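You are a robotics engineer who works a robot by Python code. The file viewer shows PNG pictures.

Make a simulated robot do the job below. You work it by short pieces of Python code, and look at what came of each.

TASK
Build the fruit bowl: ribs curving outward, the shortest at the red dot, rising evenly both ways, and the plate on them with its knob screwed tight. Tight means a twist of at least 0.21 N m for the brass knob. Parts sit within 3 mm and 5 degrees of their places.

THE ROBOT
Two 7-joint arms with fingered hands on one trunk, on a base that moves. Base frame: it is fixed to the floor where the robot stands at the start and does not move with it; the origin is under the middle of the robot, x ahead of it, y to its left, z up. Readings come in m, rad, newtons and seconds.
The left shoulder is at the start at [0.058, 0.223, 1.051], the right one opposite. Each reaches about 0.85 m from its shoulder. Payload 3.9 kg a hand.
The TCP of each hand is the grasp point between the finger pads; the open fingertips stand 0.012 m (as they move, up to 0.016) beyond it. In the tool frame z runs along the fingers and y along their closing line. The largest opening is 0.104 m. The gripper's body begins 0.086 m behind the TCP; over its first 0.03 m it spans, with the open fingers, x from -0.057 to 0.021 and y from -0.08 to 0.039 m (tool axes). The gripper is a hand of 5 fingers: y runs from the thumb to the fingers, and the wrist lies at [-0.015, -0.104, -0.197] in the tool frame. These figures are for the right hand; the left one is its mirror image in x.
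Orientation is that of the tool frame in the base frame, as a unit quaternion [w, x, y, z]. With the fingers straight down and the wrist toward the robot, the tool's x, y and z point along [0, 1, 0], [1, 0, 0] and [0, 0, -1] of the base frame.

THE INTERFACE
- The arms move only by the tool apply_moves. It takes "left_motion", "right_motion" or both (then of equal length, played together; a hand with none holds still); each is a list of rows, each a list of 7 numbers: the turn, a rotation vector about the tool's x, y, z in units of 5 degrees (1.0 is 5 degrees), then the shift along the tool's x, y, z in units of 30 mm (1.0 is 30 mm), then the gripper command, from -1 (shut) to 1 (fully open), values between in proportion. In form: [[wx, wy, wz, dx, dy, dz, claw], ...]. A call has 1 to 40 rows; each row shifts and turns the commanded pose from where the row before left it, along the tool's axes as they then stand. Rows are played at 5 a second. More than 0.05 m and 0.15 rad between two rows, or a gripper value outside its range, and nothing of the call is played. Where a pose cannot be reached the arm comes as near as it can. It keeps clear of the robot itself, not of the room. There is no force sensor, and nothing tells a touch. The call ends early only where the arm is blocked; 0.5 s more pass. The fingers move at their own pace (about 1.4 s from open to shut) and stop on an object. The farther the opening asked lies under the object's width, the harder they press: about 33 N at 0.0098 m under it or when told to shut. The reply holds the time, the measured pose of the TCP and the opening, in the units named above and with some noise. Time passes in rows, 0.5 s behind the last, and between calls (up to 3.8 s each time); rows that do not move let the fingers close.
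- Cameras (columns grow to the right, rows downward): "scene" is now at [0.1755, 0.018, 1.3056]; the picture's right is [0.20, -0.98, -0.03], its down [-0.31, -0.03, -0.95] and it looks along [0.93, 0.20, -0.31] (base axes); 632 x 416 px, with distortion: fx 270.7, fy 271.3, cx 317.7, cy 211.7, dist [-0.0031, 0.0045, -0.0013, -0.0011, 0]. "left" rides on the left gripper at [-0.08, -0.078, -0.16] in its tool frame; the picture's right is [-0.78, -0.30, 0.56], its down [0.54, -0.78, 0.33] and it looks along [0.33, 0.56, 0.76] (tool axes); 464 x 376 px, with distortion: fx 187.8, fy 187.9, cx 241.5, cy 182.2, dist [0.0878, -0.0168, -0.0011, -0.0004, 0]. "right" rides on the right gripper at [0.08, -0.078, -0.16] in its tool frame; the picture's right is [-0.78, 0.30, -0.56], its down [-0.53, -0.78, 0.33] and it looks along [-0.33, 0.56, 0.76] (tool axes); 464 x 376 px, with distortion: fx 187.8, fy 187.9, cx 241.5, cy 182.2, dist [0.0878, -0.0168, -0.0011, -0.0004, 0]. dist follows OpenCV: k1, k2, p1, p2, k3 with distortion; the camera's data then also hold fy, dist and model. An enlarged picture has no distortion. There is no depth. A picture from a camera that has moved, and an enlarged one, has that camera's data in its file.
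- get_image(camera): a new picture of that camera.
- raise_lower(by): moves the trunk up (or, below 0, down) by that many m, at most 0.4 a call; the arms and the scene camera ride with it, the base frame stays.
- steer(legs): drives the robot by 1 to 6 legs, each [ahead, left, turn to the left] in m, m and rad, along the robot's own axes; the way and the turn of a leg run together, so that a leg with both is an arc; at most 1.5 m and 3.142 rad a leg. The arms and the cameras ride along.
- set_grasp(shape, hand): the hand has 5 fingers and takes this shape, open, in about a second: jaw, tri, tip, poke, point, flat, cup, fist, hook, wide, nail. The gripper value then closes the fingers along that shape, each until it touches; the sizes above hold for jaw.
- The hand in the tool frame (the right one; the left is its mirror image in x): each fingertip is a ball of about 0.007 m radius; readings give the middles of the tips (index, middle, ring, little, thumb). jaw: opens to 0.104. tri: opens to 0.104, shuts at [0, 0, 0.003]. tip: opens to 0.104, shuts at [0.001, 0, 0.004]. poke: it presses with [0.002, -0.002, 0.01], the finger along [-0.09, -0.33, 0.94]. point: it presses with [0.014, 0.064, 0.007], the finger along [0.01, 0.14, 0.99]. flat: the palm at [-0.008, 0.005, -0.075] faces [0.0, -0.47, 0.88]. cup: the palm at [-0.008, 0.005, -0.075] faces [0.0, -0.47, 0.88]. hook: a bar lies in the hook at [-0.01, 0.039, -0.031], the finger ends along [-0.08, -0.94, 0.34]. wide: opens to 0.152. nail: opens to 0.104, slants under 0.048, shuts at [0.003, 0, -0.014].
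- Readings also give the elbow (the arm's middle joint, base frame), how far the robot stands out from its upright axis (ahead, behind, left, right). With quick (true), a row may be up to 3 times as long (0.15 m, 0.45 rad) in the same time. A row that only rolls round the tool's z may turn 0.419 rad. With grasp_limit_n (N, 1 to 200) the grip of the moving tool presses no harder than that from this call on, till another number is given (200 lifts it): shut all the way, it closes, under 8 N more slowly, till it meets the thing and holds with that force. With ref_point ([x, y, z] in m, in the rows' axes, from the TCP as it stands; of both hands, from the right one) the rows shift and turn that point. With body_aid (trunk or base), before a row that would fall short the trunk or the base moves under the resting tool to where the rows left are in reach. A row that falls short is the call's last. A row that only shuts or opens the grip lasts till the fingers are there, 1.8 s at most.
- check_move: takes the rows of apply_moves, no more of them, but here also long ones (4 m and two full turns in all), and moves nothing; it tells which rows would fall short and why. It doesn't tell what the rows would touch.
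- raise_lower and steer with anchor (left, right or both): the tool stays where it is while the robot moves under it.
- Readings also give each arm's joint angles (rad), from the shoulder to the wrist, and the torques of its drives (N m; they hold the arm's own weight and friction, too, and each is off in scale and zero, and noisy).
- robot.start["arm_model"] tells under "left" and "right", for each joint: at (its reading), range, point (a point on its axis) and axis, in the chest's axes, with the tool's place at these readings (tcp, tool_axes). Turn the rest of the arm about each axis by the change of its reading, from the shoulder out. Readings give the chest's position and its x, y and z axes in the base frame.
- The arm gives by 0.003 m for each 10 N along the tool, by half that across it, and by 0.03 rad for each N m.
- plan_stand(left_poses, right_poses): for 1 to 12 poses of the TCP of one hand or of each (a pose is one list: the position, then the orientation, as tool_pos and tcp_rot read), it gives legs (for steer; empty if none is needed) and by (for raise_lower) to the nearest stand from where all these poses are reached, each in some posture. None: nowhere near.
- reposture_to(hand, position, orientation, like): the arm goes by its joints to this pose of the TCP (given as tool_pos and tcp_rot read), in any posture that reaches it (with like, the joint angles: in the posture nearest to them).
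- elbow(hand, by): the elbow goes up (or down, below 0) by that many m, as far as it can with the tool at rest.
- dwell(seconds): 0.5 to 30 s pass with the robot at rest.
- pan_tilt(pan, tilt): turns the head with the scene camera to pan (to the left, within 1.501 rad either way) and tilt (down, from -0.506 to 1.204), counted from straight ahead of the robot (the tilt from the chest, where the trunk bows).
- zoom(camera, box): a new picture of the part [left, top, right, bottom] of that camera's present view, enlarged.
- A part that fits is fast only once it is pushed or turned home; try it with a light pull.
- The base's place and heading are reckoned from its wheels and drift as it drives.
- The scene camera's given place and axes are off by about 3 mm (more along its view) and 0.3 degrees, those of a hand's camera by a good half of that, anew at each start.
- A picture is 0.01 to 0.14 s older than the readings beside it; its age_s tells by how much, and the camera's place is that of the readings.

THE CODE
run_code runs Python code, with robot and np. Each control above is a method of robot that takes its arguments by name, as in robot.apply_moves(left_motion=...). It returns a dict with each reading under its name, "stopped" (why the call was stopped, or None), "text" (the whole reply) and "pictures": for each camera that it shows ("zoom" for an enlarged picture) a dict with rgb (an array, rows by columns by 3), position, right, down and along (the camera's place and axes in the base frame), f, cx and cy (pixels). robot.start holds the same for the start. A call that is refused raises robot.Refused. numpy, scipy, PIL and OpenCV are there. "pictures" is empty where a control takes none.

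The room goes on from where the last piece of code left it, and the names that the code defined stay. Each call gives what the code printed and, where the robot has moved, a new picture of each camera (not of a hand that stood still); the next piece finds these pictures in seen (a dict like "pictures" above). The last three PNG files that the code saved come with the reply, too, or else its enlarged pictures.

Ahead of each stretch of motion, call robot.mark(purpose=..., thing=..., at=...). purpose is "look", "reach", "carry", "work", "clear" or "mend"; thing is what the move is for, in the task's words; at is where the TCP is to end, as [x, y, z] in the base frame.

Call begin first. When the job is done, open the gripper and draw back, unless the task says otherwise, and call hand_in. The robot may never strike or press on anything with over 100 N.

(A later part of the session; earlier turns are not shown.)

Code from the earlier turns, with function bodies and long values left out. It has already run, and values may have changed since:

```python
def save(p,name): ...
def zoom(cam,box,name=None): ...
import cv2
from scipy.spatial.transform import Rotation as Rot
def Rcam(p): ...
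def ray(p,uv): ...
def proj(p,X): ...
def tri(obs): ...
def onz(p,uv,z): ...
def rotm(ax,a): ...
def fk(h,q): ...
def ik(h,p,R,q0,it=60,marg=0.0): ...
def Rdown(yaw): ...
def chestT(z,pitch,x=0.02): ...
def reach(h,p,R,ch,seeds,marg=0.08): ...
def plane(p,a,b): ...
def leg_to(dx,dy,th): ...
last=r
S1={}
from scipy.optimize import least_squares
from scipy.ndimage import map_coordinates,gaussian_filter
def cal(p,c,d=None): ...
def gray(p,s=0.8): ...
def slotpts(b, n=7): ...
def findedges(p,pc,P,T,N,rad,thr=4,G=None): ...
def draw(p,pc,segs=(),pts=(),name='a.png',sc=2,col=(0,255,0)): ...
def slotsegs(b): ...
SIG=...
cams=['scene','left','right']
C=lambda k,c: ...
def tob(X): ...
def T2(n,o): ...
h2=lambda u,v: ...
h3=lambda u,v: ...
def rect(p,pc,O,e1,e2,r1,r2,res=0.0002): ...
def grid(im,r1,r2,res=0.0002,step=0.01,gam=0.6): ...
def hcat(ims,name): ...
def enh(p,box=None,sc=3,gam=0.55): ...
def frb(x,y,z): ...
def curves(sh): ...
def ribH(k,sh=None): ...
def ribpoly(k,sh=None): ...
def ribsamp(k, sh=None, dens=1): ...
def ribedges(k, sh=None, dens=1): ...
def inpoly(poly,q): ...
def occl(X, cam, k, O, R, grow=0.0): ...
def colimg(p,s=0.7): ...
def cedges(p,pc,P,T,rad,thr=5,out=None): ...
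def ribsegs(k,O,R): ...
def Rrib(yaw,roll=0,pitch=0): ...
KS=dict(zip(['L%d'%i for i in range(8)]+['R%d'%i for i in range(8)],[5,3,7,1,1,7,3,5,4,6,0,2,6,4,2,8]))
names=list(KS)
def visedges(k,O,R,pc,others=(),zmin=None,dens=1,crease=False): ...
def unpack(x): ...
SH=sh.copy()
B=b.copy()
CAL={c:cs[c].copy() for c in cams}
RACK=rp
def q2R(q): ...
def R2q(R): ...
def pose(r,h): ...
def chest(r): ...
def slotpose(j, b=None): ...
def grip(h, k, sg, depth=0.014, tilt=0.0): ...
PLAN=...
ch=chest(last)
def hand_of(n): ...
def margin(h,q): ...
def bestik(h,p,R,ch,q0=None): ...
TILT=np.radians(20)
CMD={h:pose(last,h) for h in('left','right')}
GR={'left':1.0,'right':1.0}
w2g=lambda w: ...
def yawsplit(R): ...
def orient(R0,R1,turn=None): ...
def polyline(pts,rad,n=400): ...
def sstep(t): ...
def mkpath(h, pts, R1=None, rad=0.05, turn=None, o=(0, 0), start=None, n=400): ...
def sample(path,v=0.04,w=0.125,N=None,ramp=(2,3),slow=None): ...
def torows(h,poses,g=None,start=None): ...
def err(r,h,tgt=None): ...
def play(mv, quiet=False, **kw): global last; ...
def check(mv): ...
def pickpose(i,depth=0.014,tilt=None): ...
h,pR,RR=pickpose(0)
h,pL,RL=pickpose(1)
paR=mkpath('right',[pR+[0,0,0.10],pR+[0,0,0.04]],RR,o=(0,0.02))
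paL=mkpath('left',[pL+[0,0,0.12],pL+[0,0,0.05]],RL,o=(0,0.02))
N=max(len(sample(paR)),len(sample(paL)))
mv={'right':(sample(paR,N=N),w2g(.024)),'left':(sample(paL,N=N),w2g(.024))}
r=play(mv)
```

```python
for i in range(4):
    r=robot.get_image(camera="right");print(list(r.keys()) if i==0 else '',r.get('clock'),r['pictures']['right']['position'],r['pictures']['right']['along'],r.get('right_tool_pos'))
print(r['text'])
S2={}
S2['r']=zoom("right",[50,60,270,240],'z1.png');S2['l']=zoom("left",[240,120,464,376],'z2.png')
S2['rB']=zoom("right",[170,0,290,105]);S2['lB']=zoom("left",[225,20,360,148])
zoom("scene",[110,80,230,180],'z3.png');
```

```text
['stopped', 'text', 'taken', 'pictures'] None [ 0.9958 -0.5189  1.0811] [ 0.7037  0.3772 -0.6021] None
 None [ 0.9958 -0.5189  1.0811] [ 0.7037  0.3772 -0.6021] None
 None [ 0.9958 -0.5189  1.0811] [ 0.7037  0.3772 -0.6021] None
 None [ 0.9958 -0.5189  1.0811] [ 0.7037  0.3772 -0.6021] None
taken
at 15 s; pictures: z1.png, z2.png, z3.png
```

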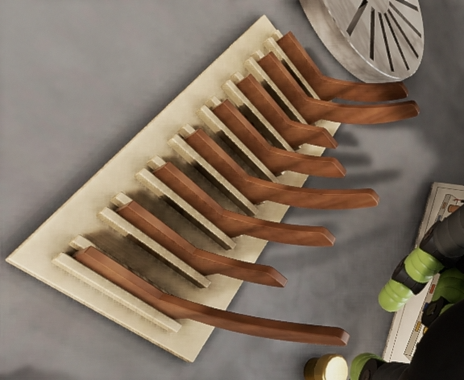

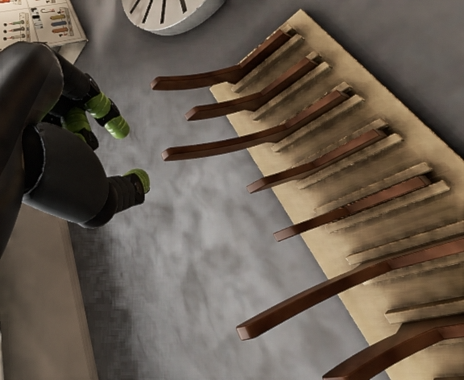

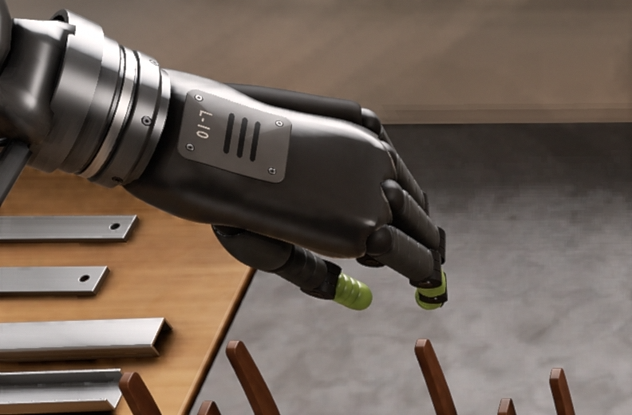

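```python
PLACED={};INRACK=set(names)
def worldribs(skip=()):
    return [(KS[n],*RACK[n],0.018) for n in INRACK if n not in skip]+[(abs(j),*PLACED[j],0.031) for j in PLACED]
def worldpts(pc,extra=(),slots=True,skip=(),ribs=True):
    Ps=[];Ts=[];W=worldribs(skip);cam=pc['position'];obs=[w[:3] for w in W]+list(extra)
    if slots:
        P,T,N,I=slotpts(B);ok=~np.isin(I,[j%16 for j in PLACED])
        for k,O,R in obs:
            if np.linalg.norm(O[:2]-B[:2])<0.3: ok&=~occl(P,cam,k,O,R,grow=0.001)
        Ps.append(P[ok]);Ts.append(T[ok])
    if ribs:
      for k,O,R,zm in W:
        uv=proj(pc,O+R@[0.06,0,0.04])[0];H,Wd=pc['rgb'].shape[:2]
        if (O-cam)@pc['along']<0.03 or not(-100<uv[0]<Wd+100 and -100<uv[1]<H+100):continue
        vis=visedges(k,O,R,pc,[o for o in obs if 1e-4<np.linalg.norm(o[1]-O)<0.085],zmin=zm);P,Tn,_,_,_=ribedges(k)
        Ps.append((O+P@R.T)[vis]);Ts.append((Tn@R.T)[vis])
    return np.vstack(Ps),np.vstack(Ts)
def locate(pics,c,d0=None,rads=(6,3,2),ret=False,**kw):
    d=(CAL[c] if d0 is None else d0).copy()
    W=[worldpts(cal(p,c,d),**kw) for p in pics]
    for rad in rads:
        E=[cedges(p,cal(p,c,d),P,T,rad) for p,(P,T) in zip(pics,W)]
        f=lambda d:np.r_[np.concatenate([((proj(cal(p,c,d),P[ok])-uv[ok])*n[ok]).sum(1) for p,(P,T),(uv,n,ok) in zip(pics,W,E)]),0.3*(d-CAL[c])/SIG[c]]
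        s=least_squares(f,d,loss='cauchy',f_scale=0.15*rad,x_scale=1e-3);d=s.x
    print(c,'n',len(s.fun),'med %.2f'%np.median(np.abs(s.fun)),np.degrees(d[:3]).round(2),(d[3:]*1000).round(1))
    if ret: return d,[(P[ok][np.abs(((proj(cal(p,c,d),P[ok])-uv[ok])*n[ok]).sum(1))<1],T[ok][np.abs(((proj(cal(p,c,d),P[ok])-uv[ok])*n[ok]).sum(1))<1]) for p,(P,T),(uv,n,ok) in zip(pics,W,E)]
    return d
dR=locate([S2['r'],S2['rB']],'right');dL=locate([S2['l'],S2['lB']],'left')
S2['sB']=zoom("scene",[250,172,376,258]);S2['sR']=zoom("scene",[365,150,500,238]);S2['sL']=zoom("scene",[115,155,250,242])
dS=locate([S2['sB'],S2['sR'],S2['sL']],'scene')
for h,d,k in(('right',dR,'r'),('left',dL,'l')):
    draw(S2[k],cal(S2[k],h,d),sum([ribsegs(*w[:3]) for w in worldribs()],[]),name=k+'.png')
```

```text
right n 992 med 0.15 [-0.01 -0.06 -0.09] [2.7 1.  1.1]
left n 737 med 0.16 [ 0.14 -0.01 -0.01] [-1.1 -0.8  0.2]
scene n 1007 med 0.08 [0.17 0.16 0.1 ] [-0.1 -0.7  3.2]
at 15 s; pictures: r.png, l.png
```

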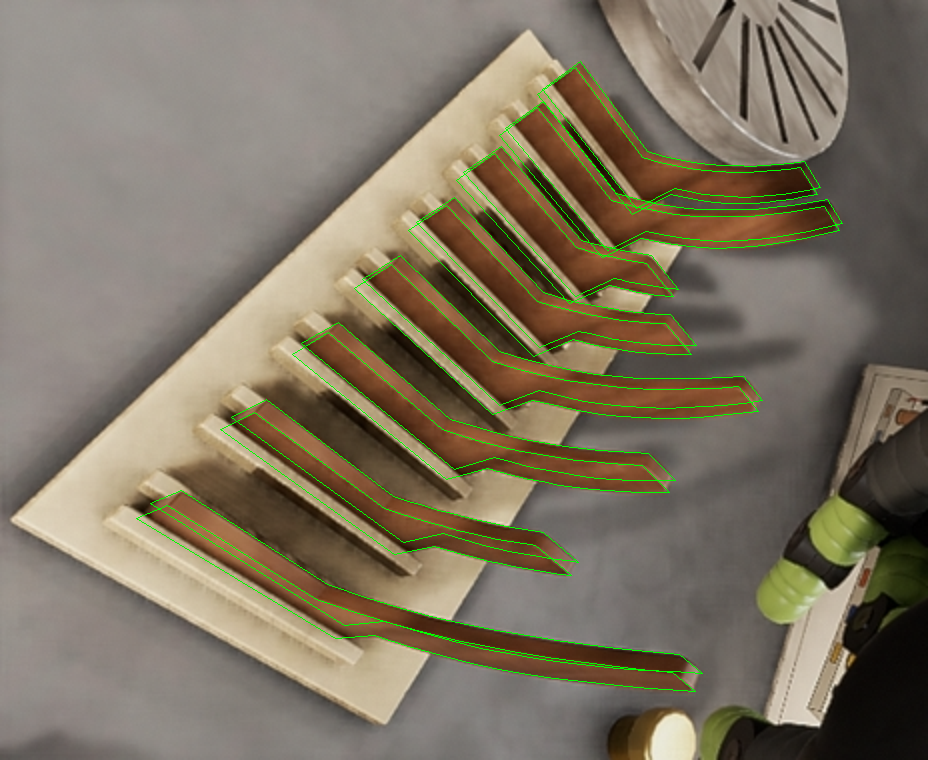

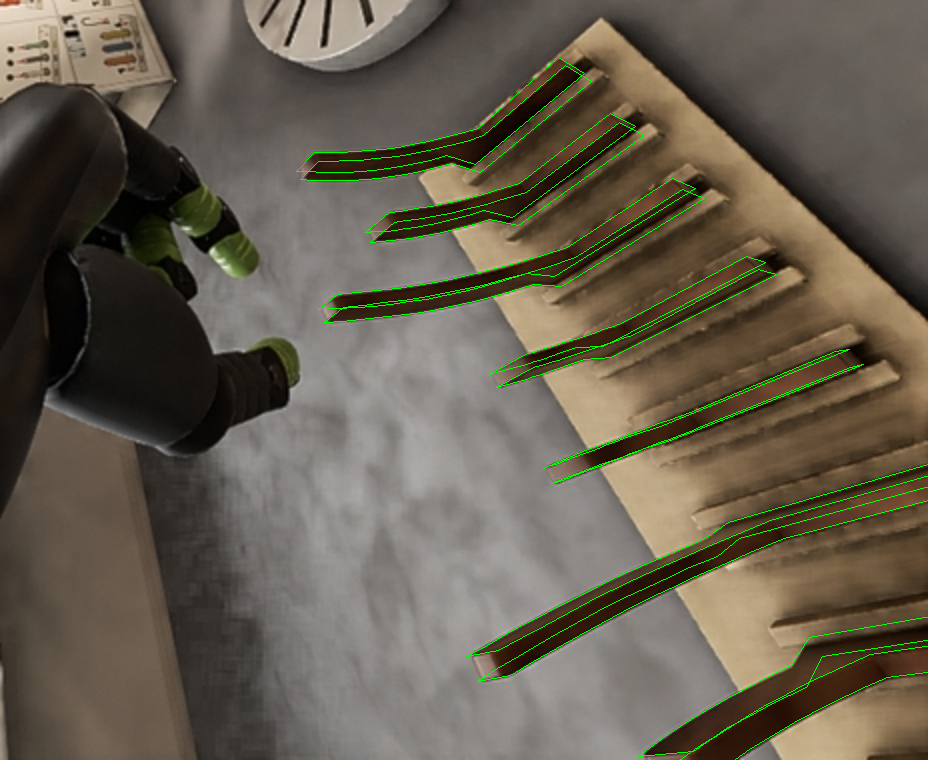

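```python
def camT(p):
    T=np.eye(4);T[:3,:3]=Rot.from_matrix(Rcam(p).T).as_matrix();T[:3,3]=p['position'];return T
def mkT(p,R): T=np.eye(4);T[:3,:3]=R;T[:3,3]=p;return T
def dT(d): return mkT(d[3:],Rot.from_rotvec(d[:3]).as_matrix())
def logT(T): return np.r_[Rot.from_matrix(T[:3,:3]).as_rotvec(),T[:3,3]]
inv=np.linalg.inv
MOUNT={}
for h in('left','right'):
    Ms=[inv(mkT(*pose(robot.start,h)))@camT(robot.start['pictures'][h]),inv(mkT(*pose(last,h)))@camT(S2[h[0]])]
    for M in Ms: print(h,M[:3,3].round(4),M[:3,:3].T.round(3).tolist())
    MOUNT[h]=Ms[0]
OBS=[('scene',camT(S1['B']),camT(cal(S1['B'],'scene'))),('scene',camT(S2['sB']),camT(cal(S2['sB'],'scene',dS))),
     ('left',camT(S1['Bl']),camT(cal(S1['Bl'],'left'))),('right',camT(S1['Br']),camT(cal(S1['Br'],'right'))),
     ('left',camT(S2['l']),camT(cal(S2['l'],'left',dL))),('right',camT(S2['r']),camT(cal(S2['r'],'right',dR)))]
def bundle(show=True):
    c0=mkT(B[:3],np.eye(3))
    def f(x):
        Wt=c0@dT(x[:6])@inv(c0);o=[]
        for c,Tr,Tl in OBS:
            i=cams.index(c);o.append(logT(inv(Tr@dT(x[6+6*i:12+6*i]))@Wt@Tl)/np.r_[[0.001]*3,[0.0005]*3])
        return np.r_[np.concatenate(o),np.concatenate([x[6+6*i:12+6*i]/SIG[c] for i,c in enumerate(cams)]),x[:2]/0.0005]
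    s=least_squares(f,np.zeros(24),x_scale=1e-3,loss='soft_l1');x=s.x
    if show:
        print('world',np.degrees(x[:3]).round(3),(x[3:6]*1000).round(2))
        for i,c in enumerate(cams):print(c,np.degrees(x[6+6*i:9+6*i]).round(2),(x[9+6*i:12+6*i]*1000).round(1))
        print(s.fun[:6*len(OBS)].reshape(-1,6).round(1))
    return c0@dT(x[:6])@inv(c0),{c:x[6+6*i:12+6*i] for i,c in enumerate(cams)}
Wt,cs=bundle()
```

```text
left [-0.0793 -0.0774 -0.1595] [[-0.775, -0.299, 0.557], [0.537, -0.776, 0.331], [0.333, 0.556, 0.762]]
left [-0.0785 -0.0772 -0.1607] [[-0.776, -0.296, 0.558], [0.535, -0.776, 0.333], [0.335, 0.557, 0.76]]
right [ 0.0798 -0.0779 -0.1597] [[-0.776, 0.296, -0.557], [-0.535, -0.776, 0.333], [-0.334, 0.556, 0.761]]
right [ 0.0809 -0.0782 -0.1606] [[-0.776, 0.297, -0.557], [-0.535, -0.778, 0.33], [-0.335, 0.554, 0.762]]
world [ 0.006  0.019 -0.173] [ 0.52 -0.38 -1.95]
scene [0.13 0.25 0.25] [-1.  -0.5  5. ]
left [ 0.28 -0.02  0.05] [0.1 0.9 2.5]
right [-0.13  0.    0.06] [0.4 0.6 1.5]
[[-0.2  0.   0.1  0.1 -0.4 -0. ]
 [ 0.3  0.1 -0.  -0.1  0.4  0.1]
 [ 0.3 -0.9 -0.4  1.3  0.9  0.3]
 [ 0.   0.9  0.8 -0.5 -0.2 -0.3]
 [-0.   0.8  0.6 -1.3 -0.7 -0.2]
 [-0.2 -0.9 -0.6  0.6  0.3  0.4]]
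at 15 s; pictures: none, as the robot has not moved
```

```python
def applyW(Wt,cs):
    global B,RACK,PLACED,OBS,CAL
    yw=Rot.from_matrix(Wt[:3,:3]).as_rotvec()[2];c=(Wt@np.r_[B[:3],1])[:3];Rz=rotm([0,0,1],yw);W2=mkT(c-Rz@B[:3],Rz)
    B=B.copy();B[:3]=c;B[3]+=yw
    RACK={n:(Rz@O+W2[:3,3],Rz@R) for n,(O,R) in RACK.items()};PLACED={n:(Rz@O+W2[:3,3],Rz@R) for n,(O,R) in PLACED.items()}
    OBS=[(c_,a,W2@b_) for c_,a,b_ in OBS];CAL={k:v.copy() for k,v in cs.items()}
applyW(Wt,cs)
def toolnow(h):
    p=robot.get_image(camera=h)['pictures'][h];T=camT(p)@inv(MOUNT[h]);return T[:3,3],T[:3,:3]
for h in('left','right'):
    m=np.eye(4);sx=1 if h=='right' else -1
    m[:3,3]=[0.08*sx,-0.078,-0.16];m[:3,:3]=Rot.from_matrix(np.array([[-0.776,0.297*sx,-0.557*sx],[-0.535*sx,-0.777,0.332],[-0.334*sx,0.556,0.761]]).T).as_matrix();MOUNT[h]=m
    p,R=toolnow(h);print(h,((p-CMD[h][0])*1000).round(1),np.degrees(Rot.from_matrix(R@CMD[h][1].T).as_rotvec()).round(2))
    CMD[h]=(p,R)
DEPTH=0.016
h,p,R=pickpose(0,DEPTH)
ps=sample(mkpath(h,[p],R),v=0.02,ramp=(1,2));n=len(ps)
r=play({h:(ps,None)})
p2,R2=toolnow(h);print(((p2-p)*1000).round(1),np.degrees(Rot.from_matrix(R2@R.T).as_rotvec()).round(2))
a=zoom('right',[170,150,290,260],'z1.png');b_=zoom('scene',[465,100,560,190],'z2.png')
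```

```text
left [ 1.3 -0.4  1.3] [-0.08  0.23 -0.15]
right [-3.7  0.9  0.7] [ 0.05  0.1  -0.23]
right n 4 t 16.1 err [ 2.2 -0.8 -0.5] [0.13 0.11 0.03] w 0.023 q [0.944, 0.883, -0.564, 1.004, 1.669, -1.494, -1.801] chest 1.1898 None
[ 3.3 -0.5 -1.1] [ 0.05  0.02 -0.1 ]
at 16 s; pictures: scene, right, z1.png, z2.png
```

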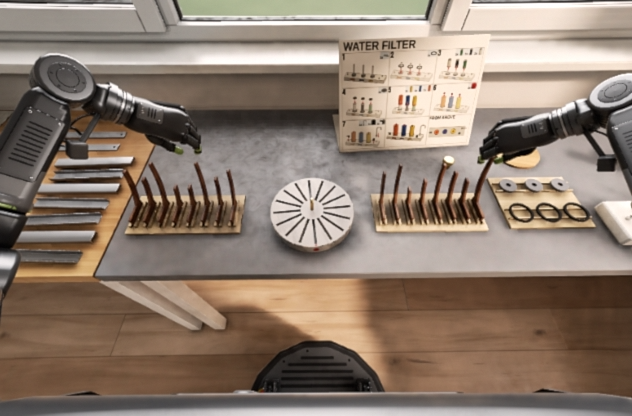

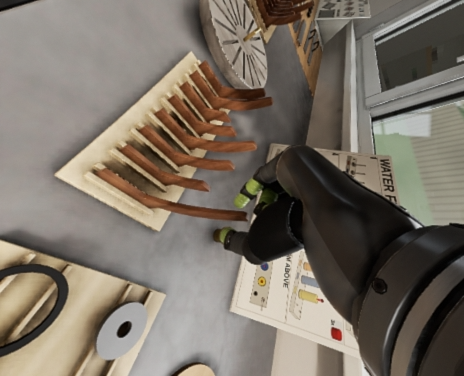

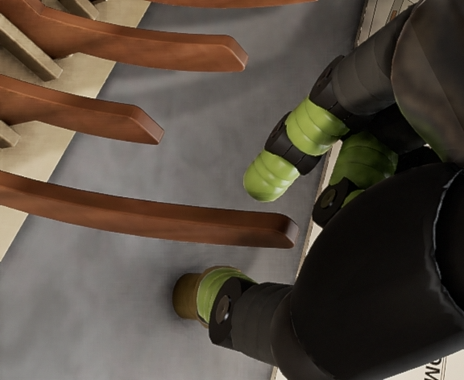

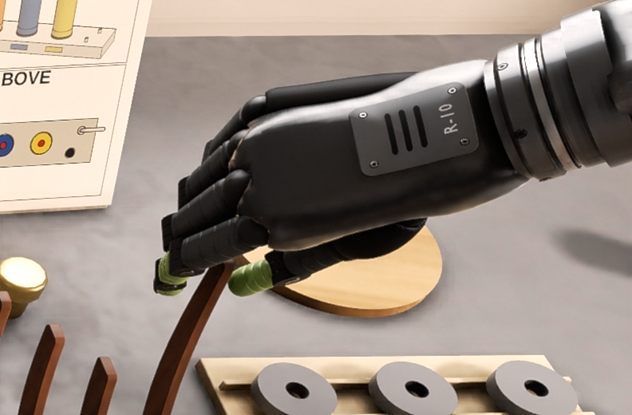

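```python
CMD['left']=mv['left'][0][-1]
old=mv['right'][0][-1]
pt=CMD['right'][0]+np.array([3.7,-0.9,-0.7])/1000;Rt=Rot.from_rotvec(np.radians([-0.05,-0.1,0.23])).as_matrix()@CMD['right'][1]
CMD['right']=(pt,Rt)
S3={'r':zoom("right",[50,50,290,250]),'rB':zoom("right",[180,0,300,105]),'f':zoom('right',[200,170,280,255])}
d=locate([S3['r'],S3['rB']],'right')
OBS.append(('right',camT(S3['r']),camT(cal(S3['r'],'right',d))))
Tt=camT(cal(S3['r'],'right',d))@inv(MOUNT['right']@dT(CAL['right']))
O,R=RACK['R7'];ft=np.array(last['right_fingertips']);print(ft)
X=Tt[:3,3]+ft@Tt[:3,:3].T;print('tips in rib frame',((X[[0,4]]-O)@R*1000).round(1),'want',grip('right',8,'B',DEPTH,0)[0])
pc=cal(S3['f'],'right',d)
def circ(c,r,pc):
    v=c-pc['position'];v/=np.linalg.norm(v);a=np.cross(v,[0,0,1]);a/=np.linalg.norm(a);b_=np.cross(v,a);t=np.linspace(0,2*np.pi,30)[:,None];return c+r*(np.cos(t)*a+np.sin(t)*b_)
draw(S3['f'],pc,ribsegs(8,O,R)+[circ(x_,0.007,pc) for x_ in X],name='z1.png')
```

```text
right n 915 med 0.15 [-0.07 -0.07  0.02] [0.7 0.5 0.6]
[[-0.0004  0.0187  0.0049]
 [-0.0087 -0.0049 -0.0469]
 [-0.0251 -0.0065 -0.0551]
 [-0.0362 -0.0078 -0.0626]
 [-0.0004 -0.0199  0.0028]]
tips in rib frame [[100.7  18.9 124.7]
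 [ 99.9 -19.7 126.7]] want [ 9.74309287e-02 -6.12323400e-20  1.29506591e-01]
at 16 s; pictures: z1.png
```

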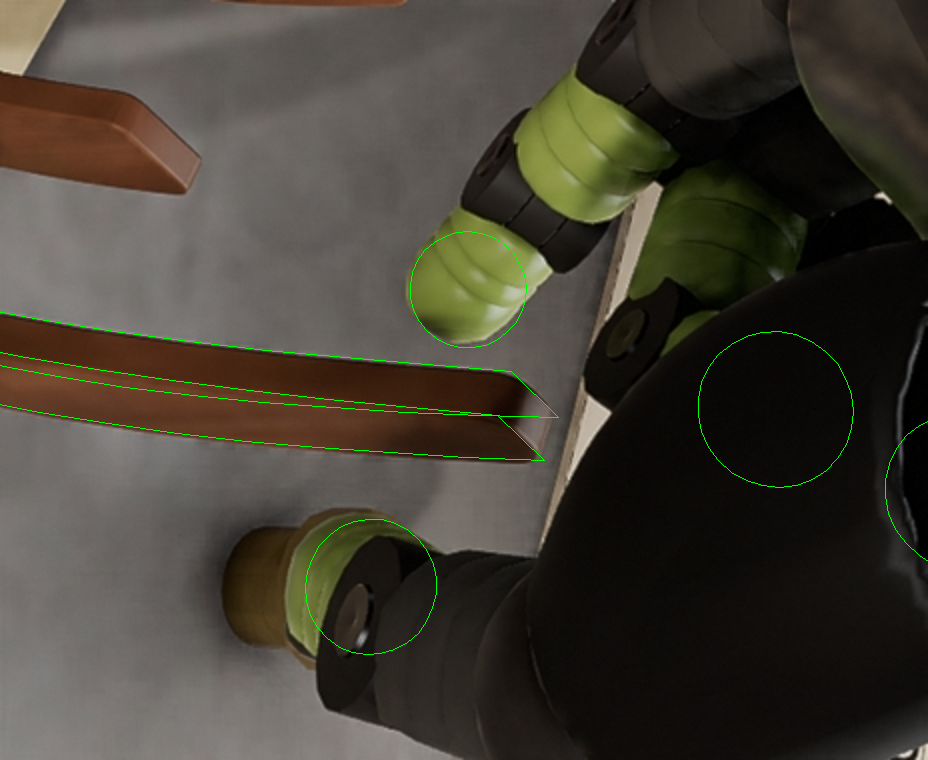

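```python
def grip(h,k,sg,depth=0.016,tilt=0.):
    ci,co=curves(SH);z=ribH(k)-depth;xm=float(ci(z)+co(z))/2
    psi={'rightA':-90,'rightB':90,'leftA':90,'leftB':-90}[h+sg]
    R=rotm([0,1,0],-tilt)@Rdown(np.radians(psi))
    return np.array([xm,0,z])-R@[0.0,-0.0004,0.004],R
h,p,R=pickpose(0,DEPTH)
print((p-CMD[h][0])*1000)
r=play({h:([(p,R),(p,R),(p,R)],[GR[h],GR[h],-1])},grasp_limit_n=20)
print(r['right_fingertips'])
p2,R2=toolnow(h);print(((p2-p)*1000).round(1),np.degrees(Rot.from_matrix(R2@R.T).as_rotvec()).round(2))
S3={'r':zoom("right",[50,50,290,250]),'rB':zoom("right",[180,0,300,105]),'f':zoom('right',[200,170,280,255]),'s':zoom('scene',[450,110,540,235])}
d=locate([S3['r'],S3['rB']],'right',skip=('R7',))
draw(S3['r'],cal(S3['r'],'right',d),ribsegs(8,*RACK['R7']),name='z1.png');save(S3['f'],'z2.png');draw(S3['s'],cal(S3['s'],'scene'),ribsegs(8,*RACK['R7']),name='z3.png')
```

```text
[-4.4944009   1.54183287  0.35797986]
right n 3 t 18.4 err [-1.   0.5  1. ] [ 0.14  0.08 -0.1 ] w 0.0001 q [0.925, 0.899, -0.555, 1.033, 1.677, -1.491, -1.789] chest 1.1898 None
[[0.0019, 0.007, 0.0047], [-0.0089, -0.0045, -0.0523], [-0.025, -0.0074, -0.0605], [-0.0363, -0.008, -0.0668], [-0.0006, -0.0078, 0.0024]]
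[-0.9  0.8 -0.7] [ 0.15  0.14 -0.07]
right n 876 med 0.15 [-0.16  0.   -0.03] [ 1.   0.7 -0.1]
at 18 s; pictures: scene, right, z1.png, z2.png, z3.png
```

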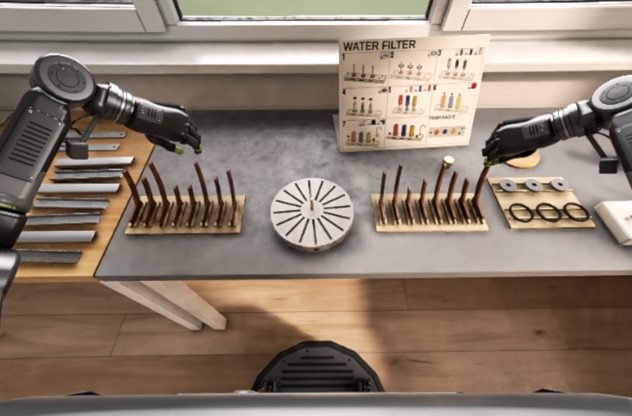

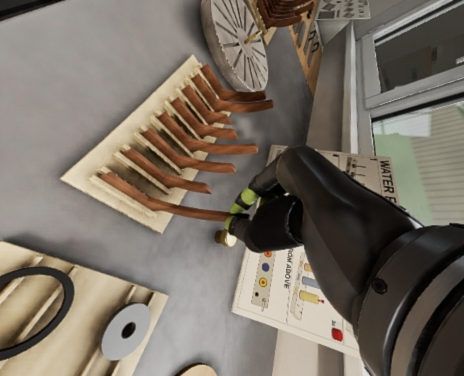

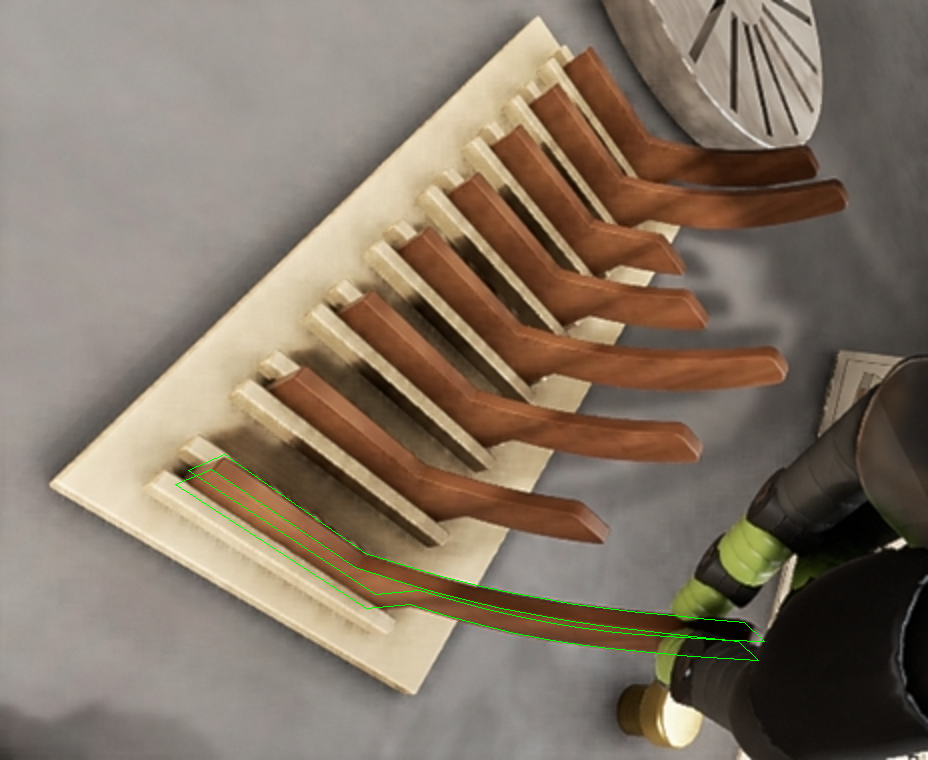

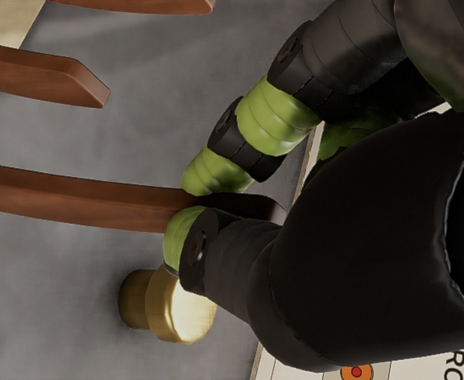

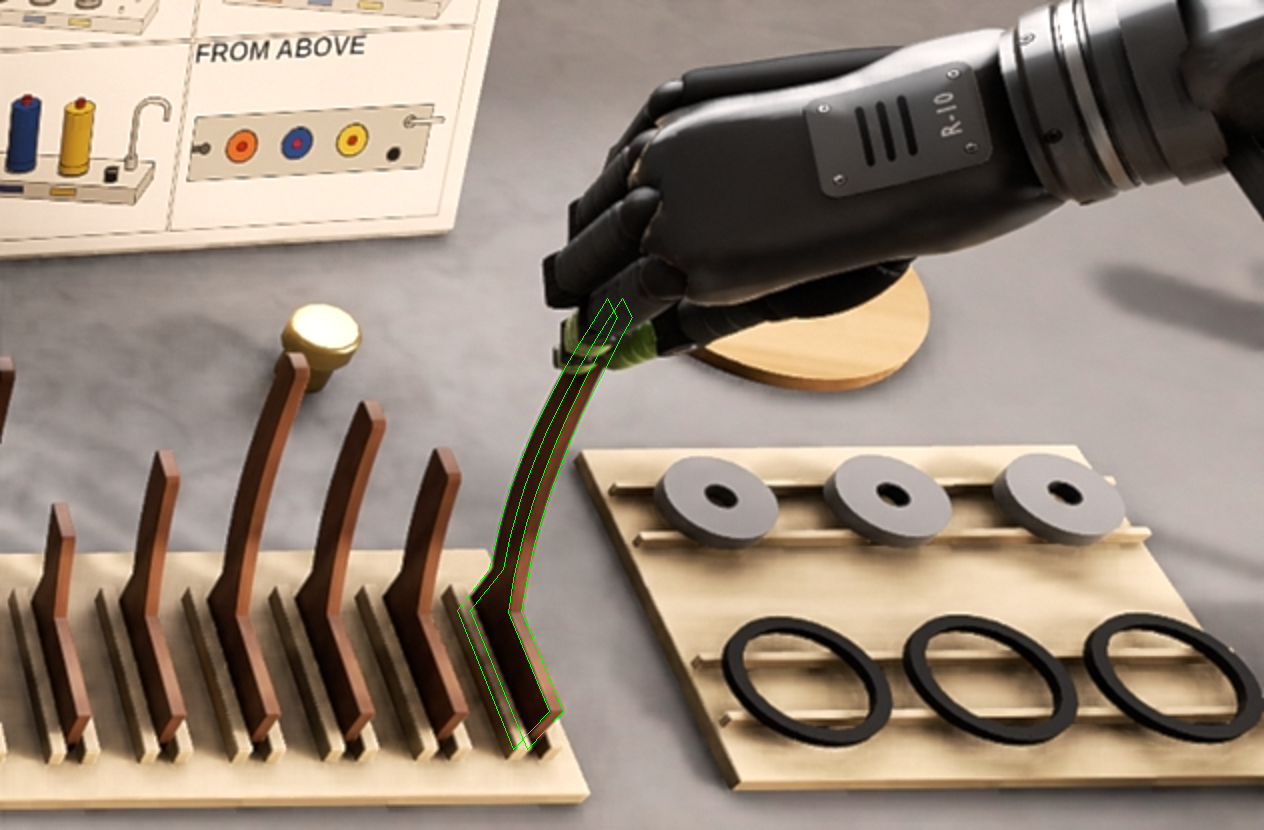

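```python
O2,R2=slotpose(8);g,G=grip('right',8,'B',DEPTH,TILT)
robot.mark(purpose="carry",thing="tallest rib",at=[float(v) for v in O2+R2@g])
p,R=CMD[h]
r=play({h:(sample(mkpath(h,[p+[0,0,0.05]]),v=0.02,ramp=(2,1)),None)});print(r['right_fingertips'])
S3={'r':zoom("right",[50,50,290,250]),'rB':zoom("right",[160,0,280,105]),'f':zoom('right',[200,170,280,255]),'s':zoom('scene',[460,100,550,225])}
O,Rr=RACK['R7']
d=locate([S3['r'],S3['rB']],'right',skip=('R7',))
draw(S3['r'],cal(S3['r'],'right',d),ribsegs(8,O+[0,0,.05],Rr),name='z1.png');save(S3['f'],'z2.png');draw(S3['s'],cal(S3['s'],'scene'),ribsegs(8,O+[0,0,.05],Rr),name='z3.png')
```

```text
right n 5 t 19.8 err [-0.6  0.1 -1. ] [0.13 0.11 0.03] w 0.0001 q [1.018, 0.929, -0.581, 1.07, 1.698, -1.55, -1.714] chest 1.1896 None
[[0.0019, 0.007, 0.0047], [-0.0097, -0.0026, -0.0581], [-0.0256, -0.0054, -0.0654], [-0.0372, -0.0049, -0.0712], [-0.0004, -0.0067, 0.0025]]
right n 926 med 0.16 [-0.12 -0.12  0.07] [ 1.5 -0.3  0.5]
at 20 s; pictures: scene, right, z1.png, z2.png, z3.png
```

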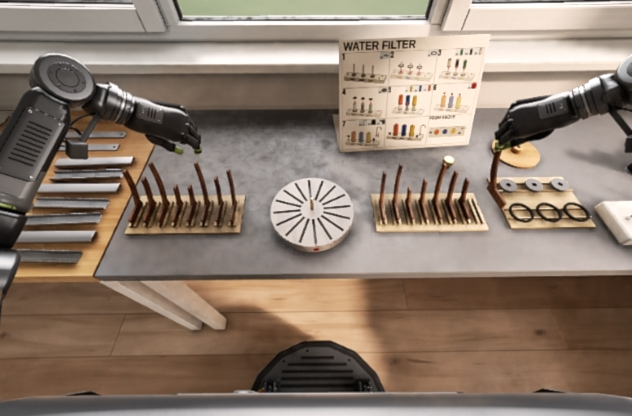

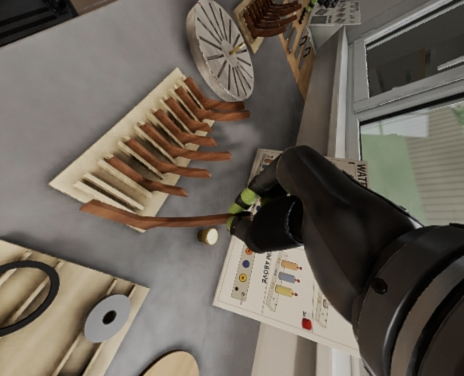

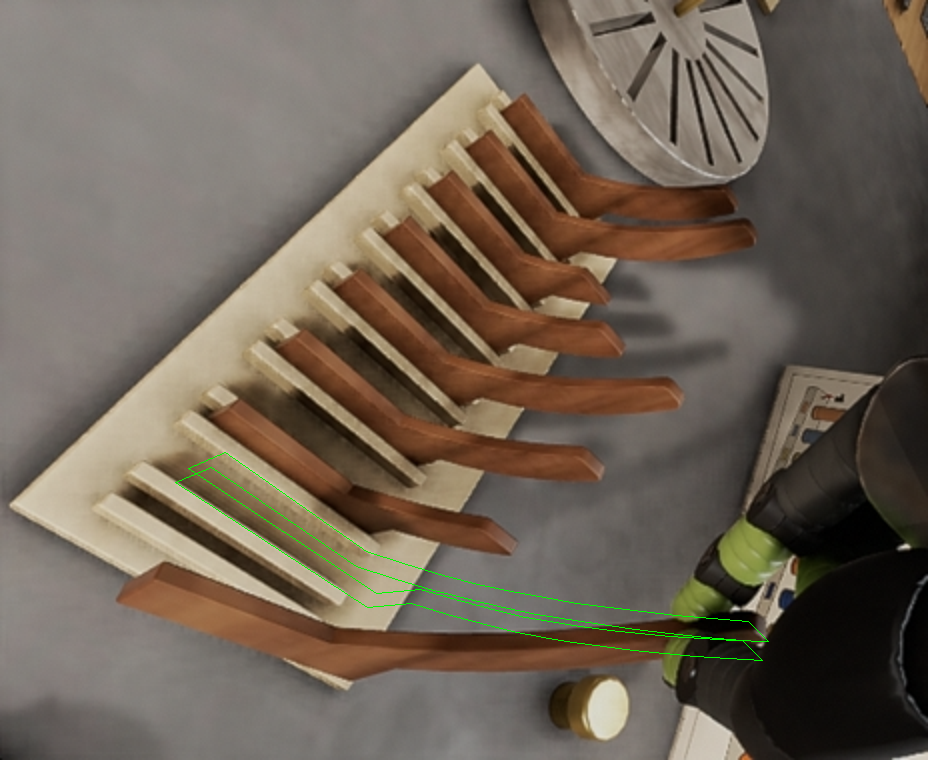

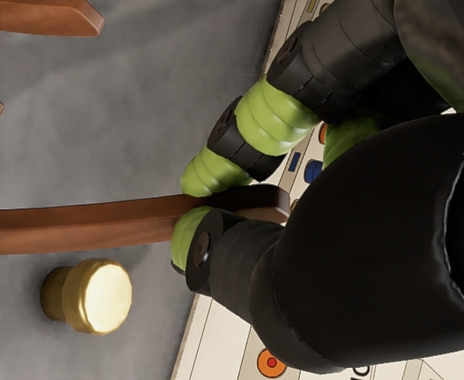

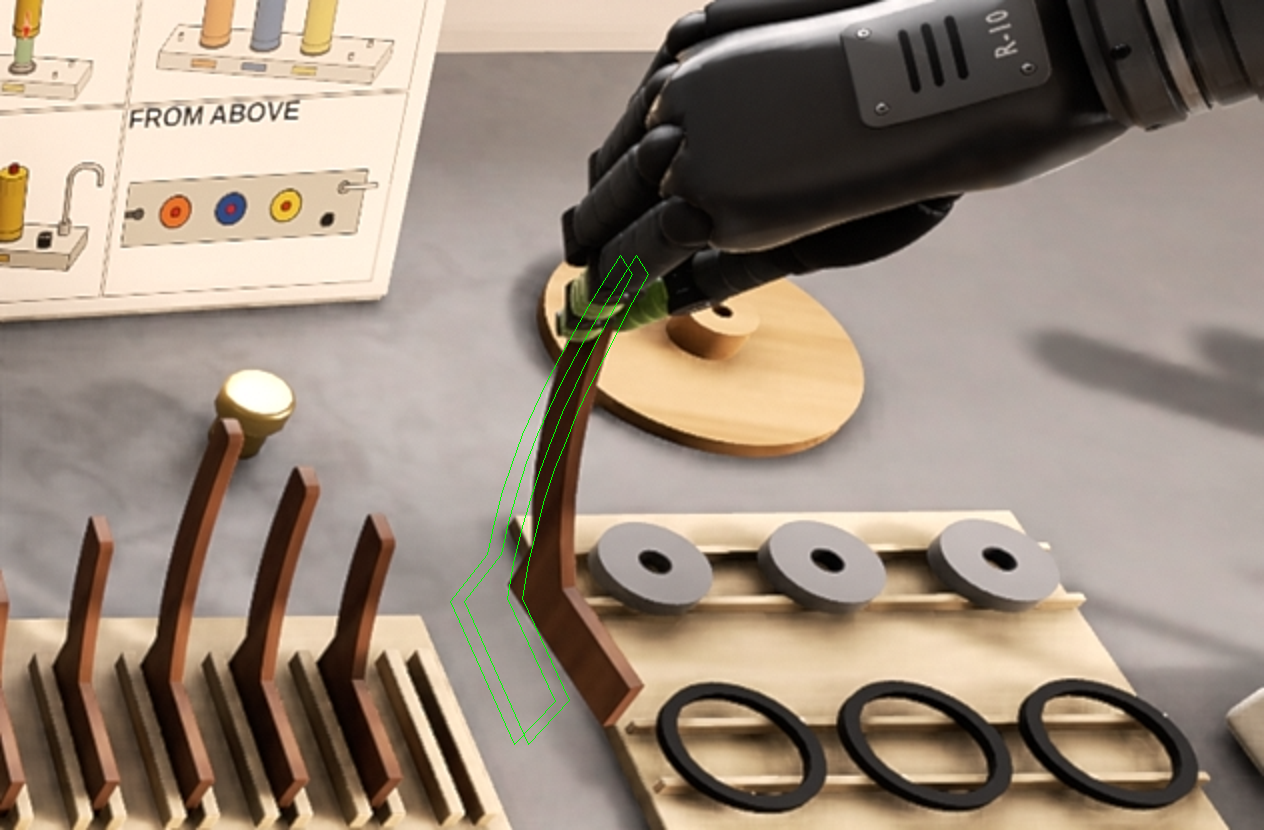

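```python
def redimg(p):
    if '_r' not in p:
        f=cv2.GaussianBlur(p['rgb'].astype(np.float32),(0,0),0.8);p['_r']=np.clip((f[...,0]-f[...,1])/(f.sum(2)+25),0.02,0.17)*1000
    return p['_r']
def silh(k,O,R,pc,zmax,zmin=None,others=(),dens=2,basez=None):
    P,Tn,N,F,G=ribedges(k,None,dens);vis=visedges(k,O,R,pc,others,zmin,dens)&(P[:,2]<zmax)
    if basez is not None: vis&=(O+P@R.T)[:,2]>basez
    X=O+P@R.T;v=pc['position']-X;a=((N@R.T)*v).sum(1);out=N+F
    return P[vis],Tn[vis],out[vis]
def fitrib(k,T0,pcs,zmax,rads=(14,8,5,3,2),others=(),basez=None,prior=(0.05,0.005),masks=None,show=True,wts=None):
    # pcs: list of (picture, calibrated camera)
    T=T0.copy();c=mkT([0.05,0,0.03],np.eye(3));ci=inv(c);d=np.zeros(6)
    for it,rad in enumerate(rads):
        T=T0@c@dT(d)@ci;O,R=T[:3,3],T[:3,:3];E=[]
        for ii,(p,pc) in enumerate(pcs):
            P,Tn,out=silh(k,O,R,pc,zmax,others=others,basez=basez)
            if len(P)==0: continue
            X=O+P@R.T
            if rad>4: uv,n,ok=findedges(p,pc,X,Tn@R.T,-out@R.T,rad,thr=8,G=redimg(p))
            else: uv,n,ok=cedges(p,pc,X,Tn@R.T,rad,out=out@R.T)
            # inside must be rib-coloured
            sg=np.sign(((proj(pc,X+1e-3*out@R.T)-proj(pc,X))*n).sum(1));ins=uv-2.5*n*sg[:,None]
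            ok&=map_coordinates(redimg(p),[ins[:,1],ins[:,0]],order=1,mode='nearest')>45
            E.append((pc,P[ok],uv[ok],n[ok],1 if wts is None else wts[ii]))
        def f(d):
            T=T0@c@dT(d)@ci
            return np.r_[np.concatenate([w*((proj(pc,T[:3,3]+P@T[:3,:3].T)-uv)*n).sum(1) for pc,P,uv,n,w in E if len(P)]),d[:3]/prior[0]*.3,d[3:]/prior[1]*.3]
        s=least_squares(f,d,loss='cauchy',f_scale=0.2*rad,x_scale=1e-3);d=s.x
    T=T0@c@dT(d)@ci
    if show: print('ribfit n',[len(e[1]) for e in E],'med %.2f'%np.median(np.abs(s.fun)),'moved',np.degrees(d[:3]).round(2),(d[3:]*1000).round(1))
    return T
def tipalign(ft):
    v=np.array(ft[0])-np.array(ft[4]);v/=np.linalg.norm(v);ax=np.cross([0,1,0],v);return Rot.from_rotvec(ax/np.linalg.norm(ax)*np.arccos(v[1])).as_matrix()
def toolT(p,h,d): return camT(cal(p,h,d))@inv(MOUNT[h]@dT(CAL[h]))
Tt=toolT(S3['r'],'right',d);Q=tipalign(last['right_fingertips']);m=np.array([0,0,.004])
T0=Tt@mkT(m-Q@m,Q)@inv(mkT(g,G))
dS=locate([S3['s'],zoom("scene",[250,172,376,258]),zoom("scene",[365,150,500,238])],'scene',skip=('R7',))
pcs=[(S3['r'],cal(S3['r'],'right',d)),(S3['s'],cal(S3['s'],'scene',dS))]
T=fitrib(8,T0,pcs,ribH(8)-0.04,rads=(25,14,8,5,3,2))
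T1=fitrib(8,T,pcs[:1],ribH(8)-0.04,rads=(3,2))
for i,(p,pc) in enumerate(pcs): draw(p,pc,ribsegs(8,T[:3,3],T[:3,:3]),name='z%d.png'%i)
Hd=inv(Tt)@T;print('rot vs nominal (tool axes)',np.degrees(Rot.from_matrix(Hd[:3,:3]@G).as_rotvec()).round(2),'tips',np.degrees(Rot.from_matrix(Q).as_rotvec()).round(2))
print('tips in rib frame',((inv(Hd)@np.c_[np.array(last['right_fingertips'])[[0,4]],[1,1]].T).T[:,:3]*1000).round(1))
```

```text
scene n 763 med 0.11 [0.17 0.25 0.26] [-0.8 -0.   4.9]
ribfit n [134, 133] med 0.25 moved [ 1.68 -1.81  3.46] [ 6.4  2.1 -0.4]
ribfit n [134] med 0.11 moved [ 1.   -2.4  -0.47] [-0.6 -0.1 -1. ]
rot vs nominal (tool axes) [  6.14  -1.37 -12.25] tips [ 9.04  0.   -9.45]
tips in rib frame [[ 92.6   5.8 124.6]
 [ 91.8  -8.2 125. ]]
at 20 s; pictures: z0.png, z1.png
```

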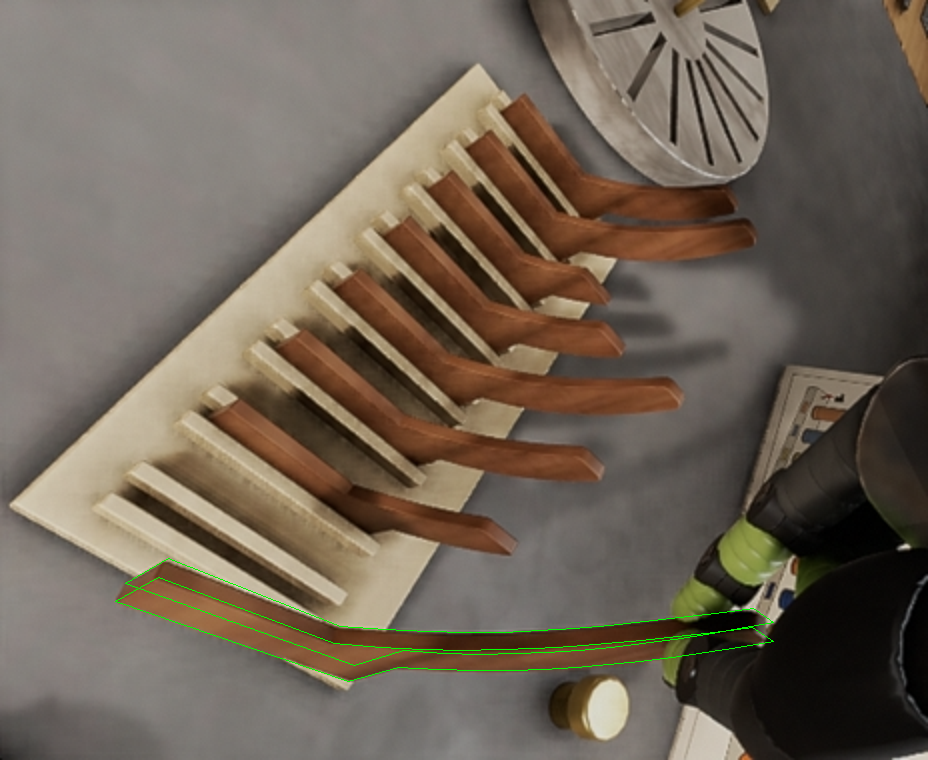

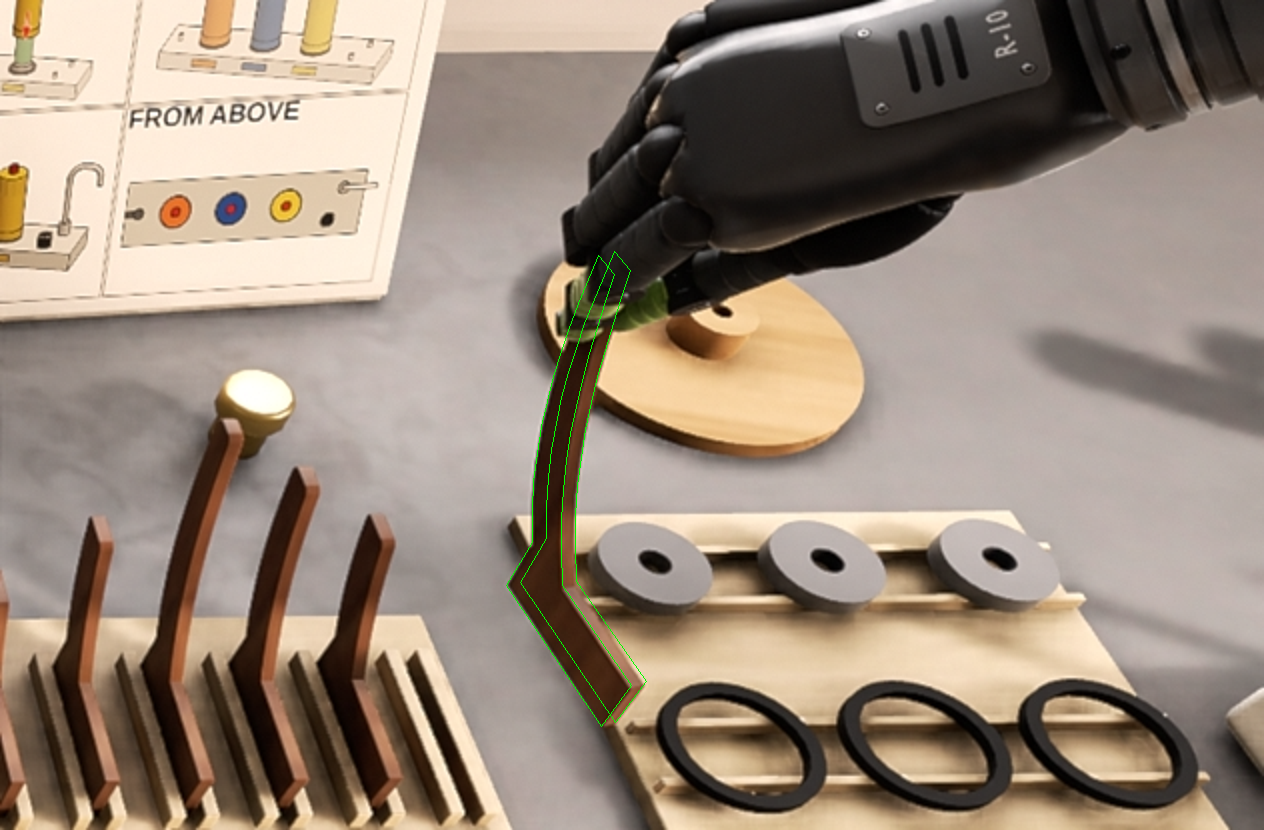

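```python
S3['foot']=zoom('right',[72,175,172,257]);S3['sfoot']=zoom('scene',[478,165,520,215])
pcs=[(S3['foot'],cal(S3['foot'],'right',d)),(S3['r'],cal(S3['r'],'right',d)),(S3['s'],cal(S3['s'],'scene',dS)),(S3['sfoot'],cal(S3['sfoot'],'scene',dS))]
save(S3['foot'],'z0.png');enh(S3['sfoot'],(150,0,480,415),2.5,0.7).save('z1.png');enh(S3['foot'],None,2.5,0.7).save('z0.png')
ZB=0.0
for zb in [0,0.001,0.002,0.003,0.004,-0.001]:
    _old=ribsamp
    def ribsamp2(k,sh=None,dens=1,zb=zb):
        p,n,g_=_old(k,sh,dens);p=p.copy();p[g_==0,1]=zb;return p,n,g_
    ribsamp=ribsamp2
    try:
        print(zb,end=' ');Tz=fitrib(8,T,pcs,ribH(8)-0.04,rads=(8,5,3,2))
    finally: ribsamp=_old
```

```text
0 ribfit n [91, 134, 133, 95] med 0.35 moved [0.02 0.06 0.12] [-0.  -0.1 -0. ]
0.001 ribfit n [94, 134, 132, 107] med 0.29 moved [ 0.06 -0.19  0.14] [-0.1 -0.1 -0.9]
0.002 ribfit n [94, 134, 134, 111] med 0.22 moved [-0.08 -0.52 -0.02] [-0.2 -0.1 -1.8]
0.003 ribfit n [95, 134, 134, 110] med 0.35 moved [-0.18 -0.64 -0.22] [-0.2 -0.  -2.1]
0.004 ribfit n [93, 134, 134, 83] med 0.33 moved [-0.27 -0.54 -0.17] [-0.1 -0.1 -1.9]
-0.001 ribfit n [76, 134, 127, 95] med 0.37 moved [-0.24  0.31 -0.15] [ 0.1 -0.1  0.9]
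at 20 s; pictures: z1.png, z0.png
```

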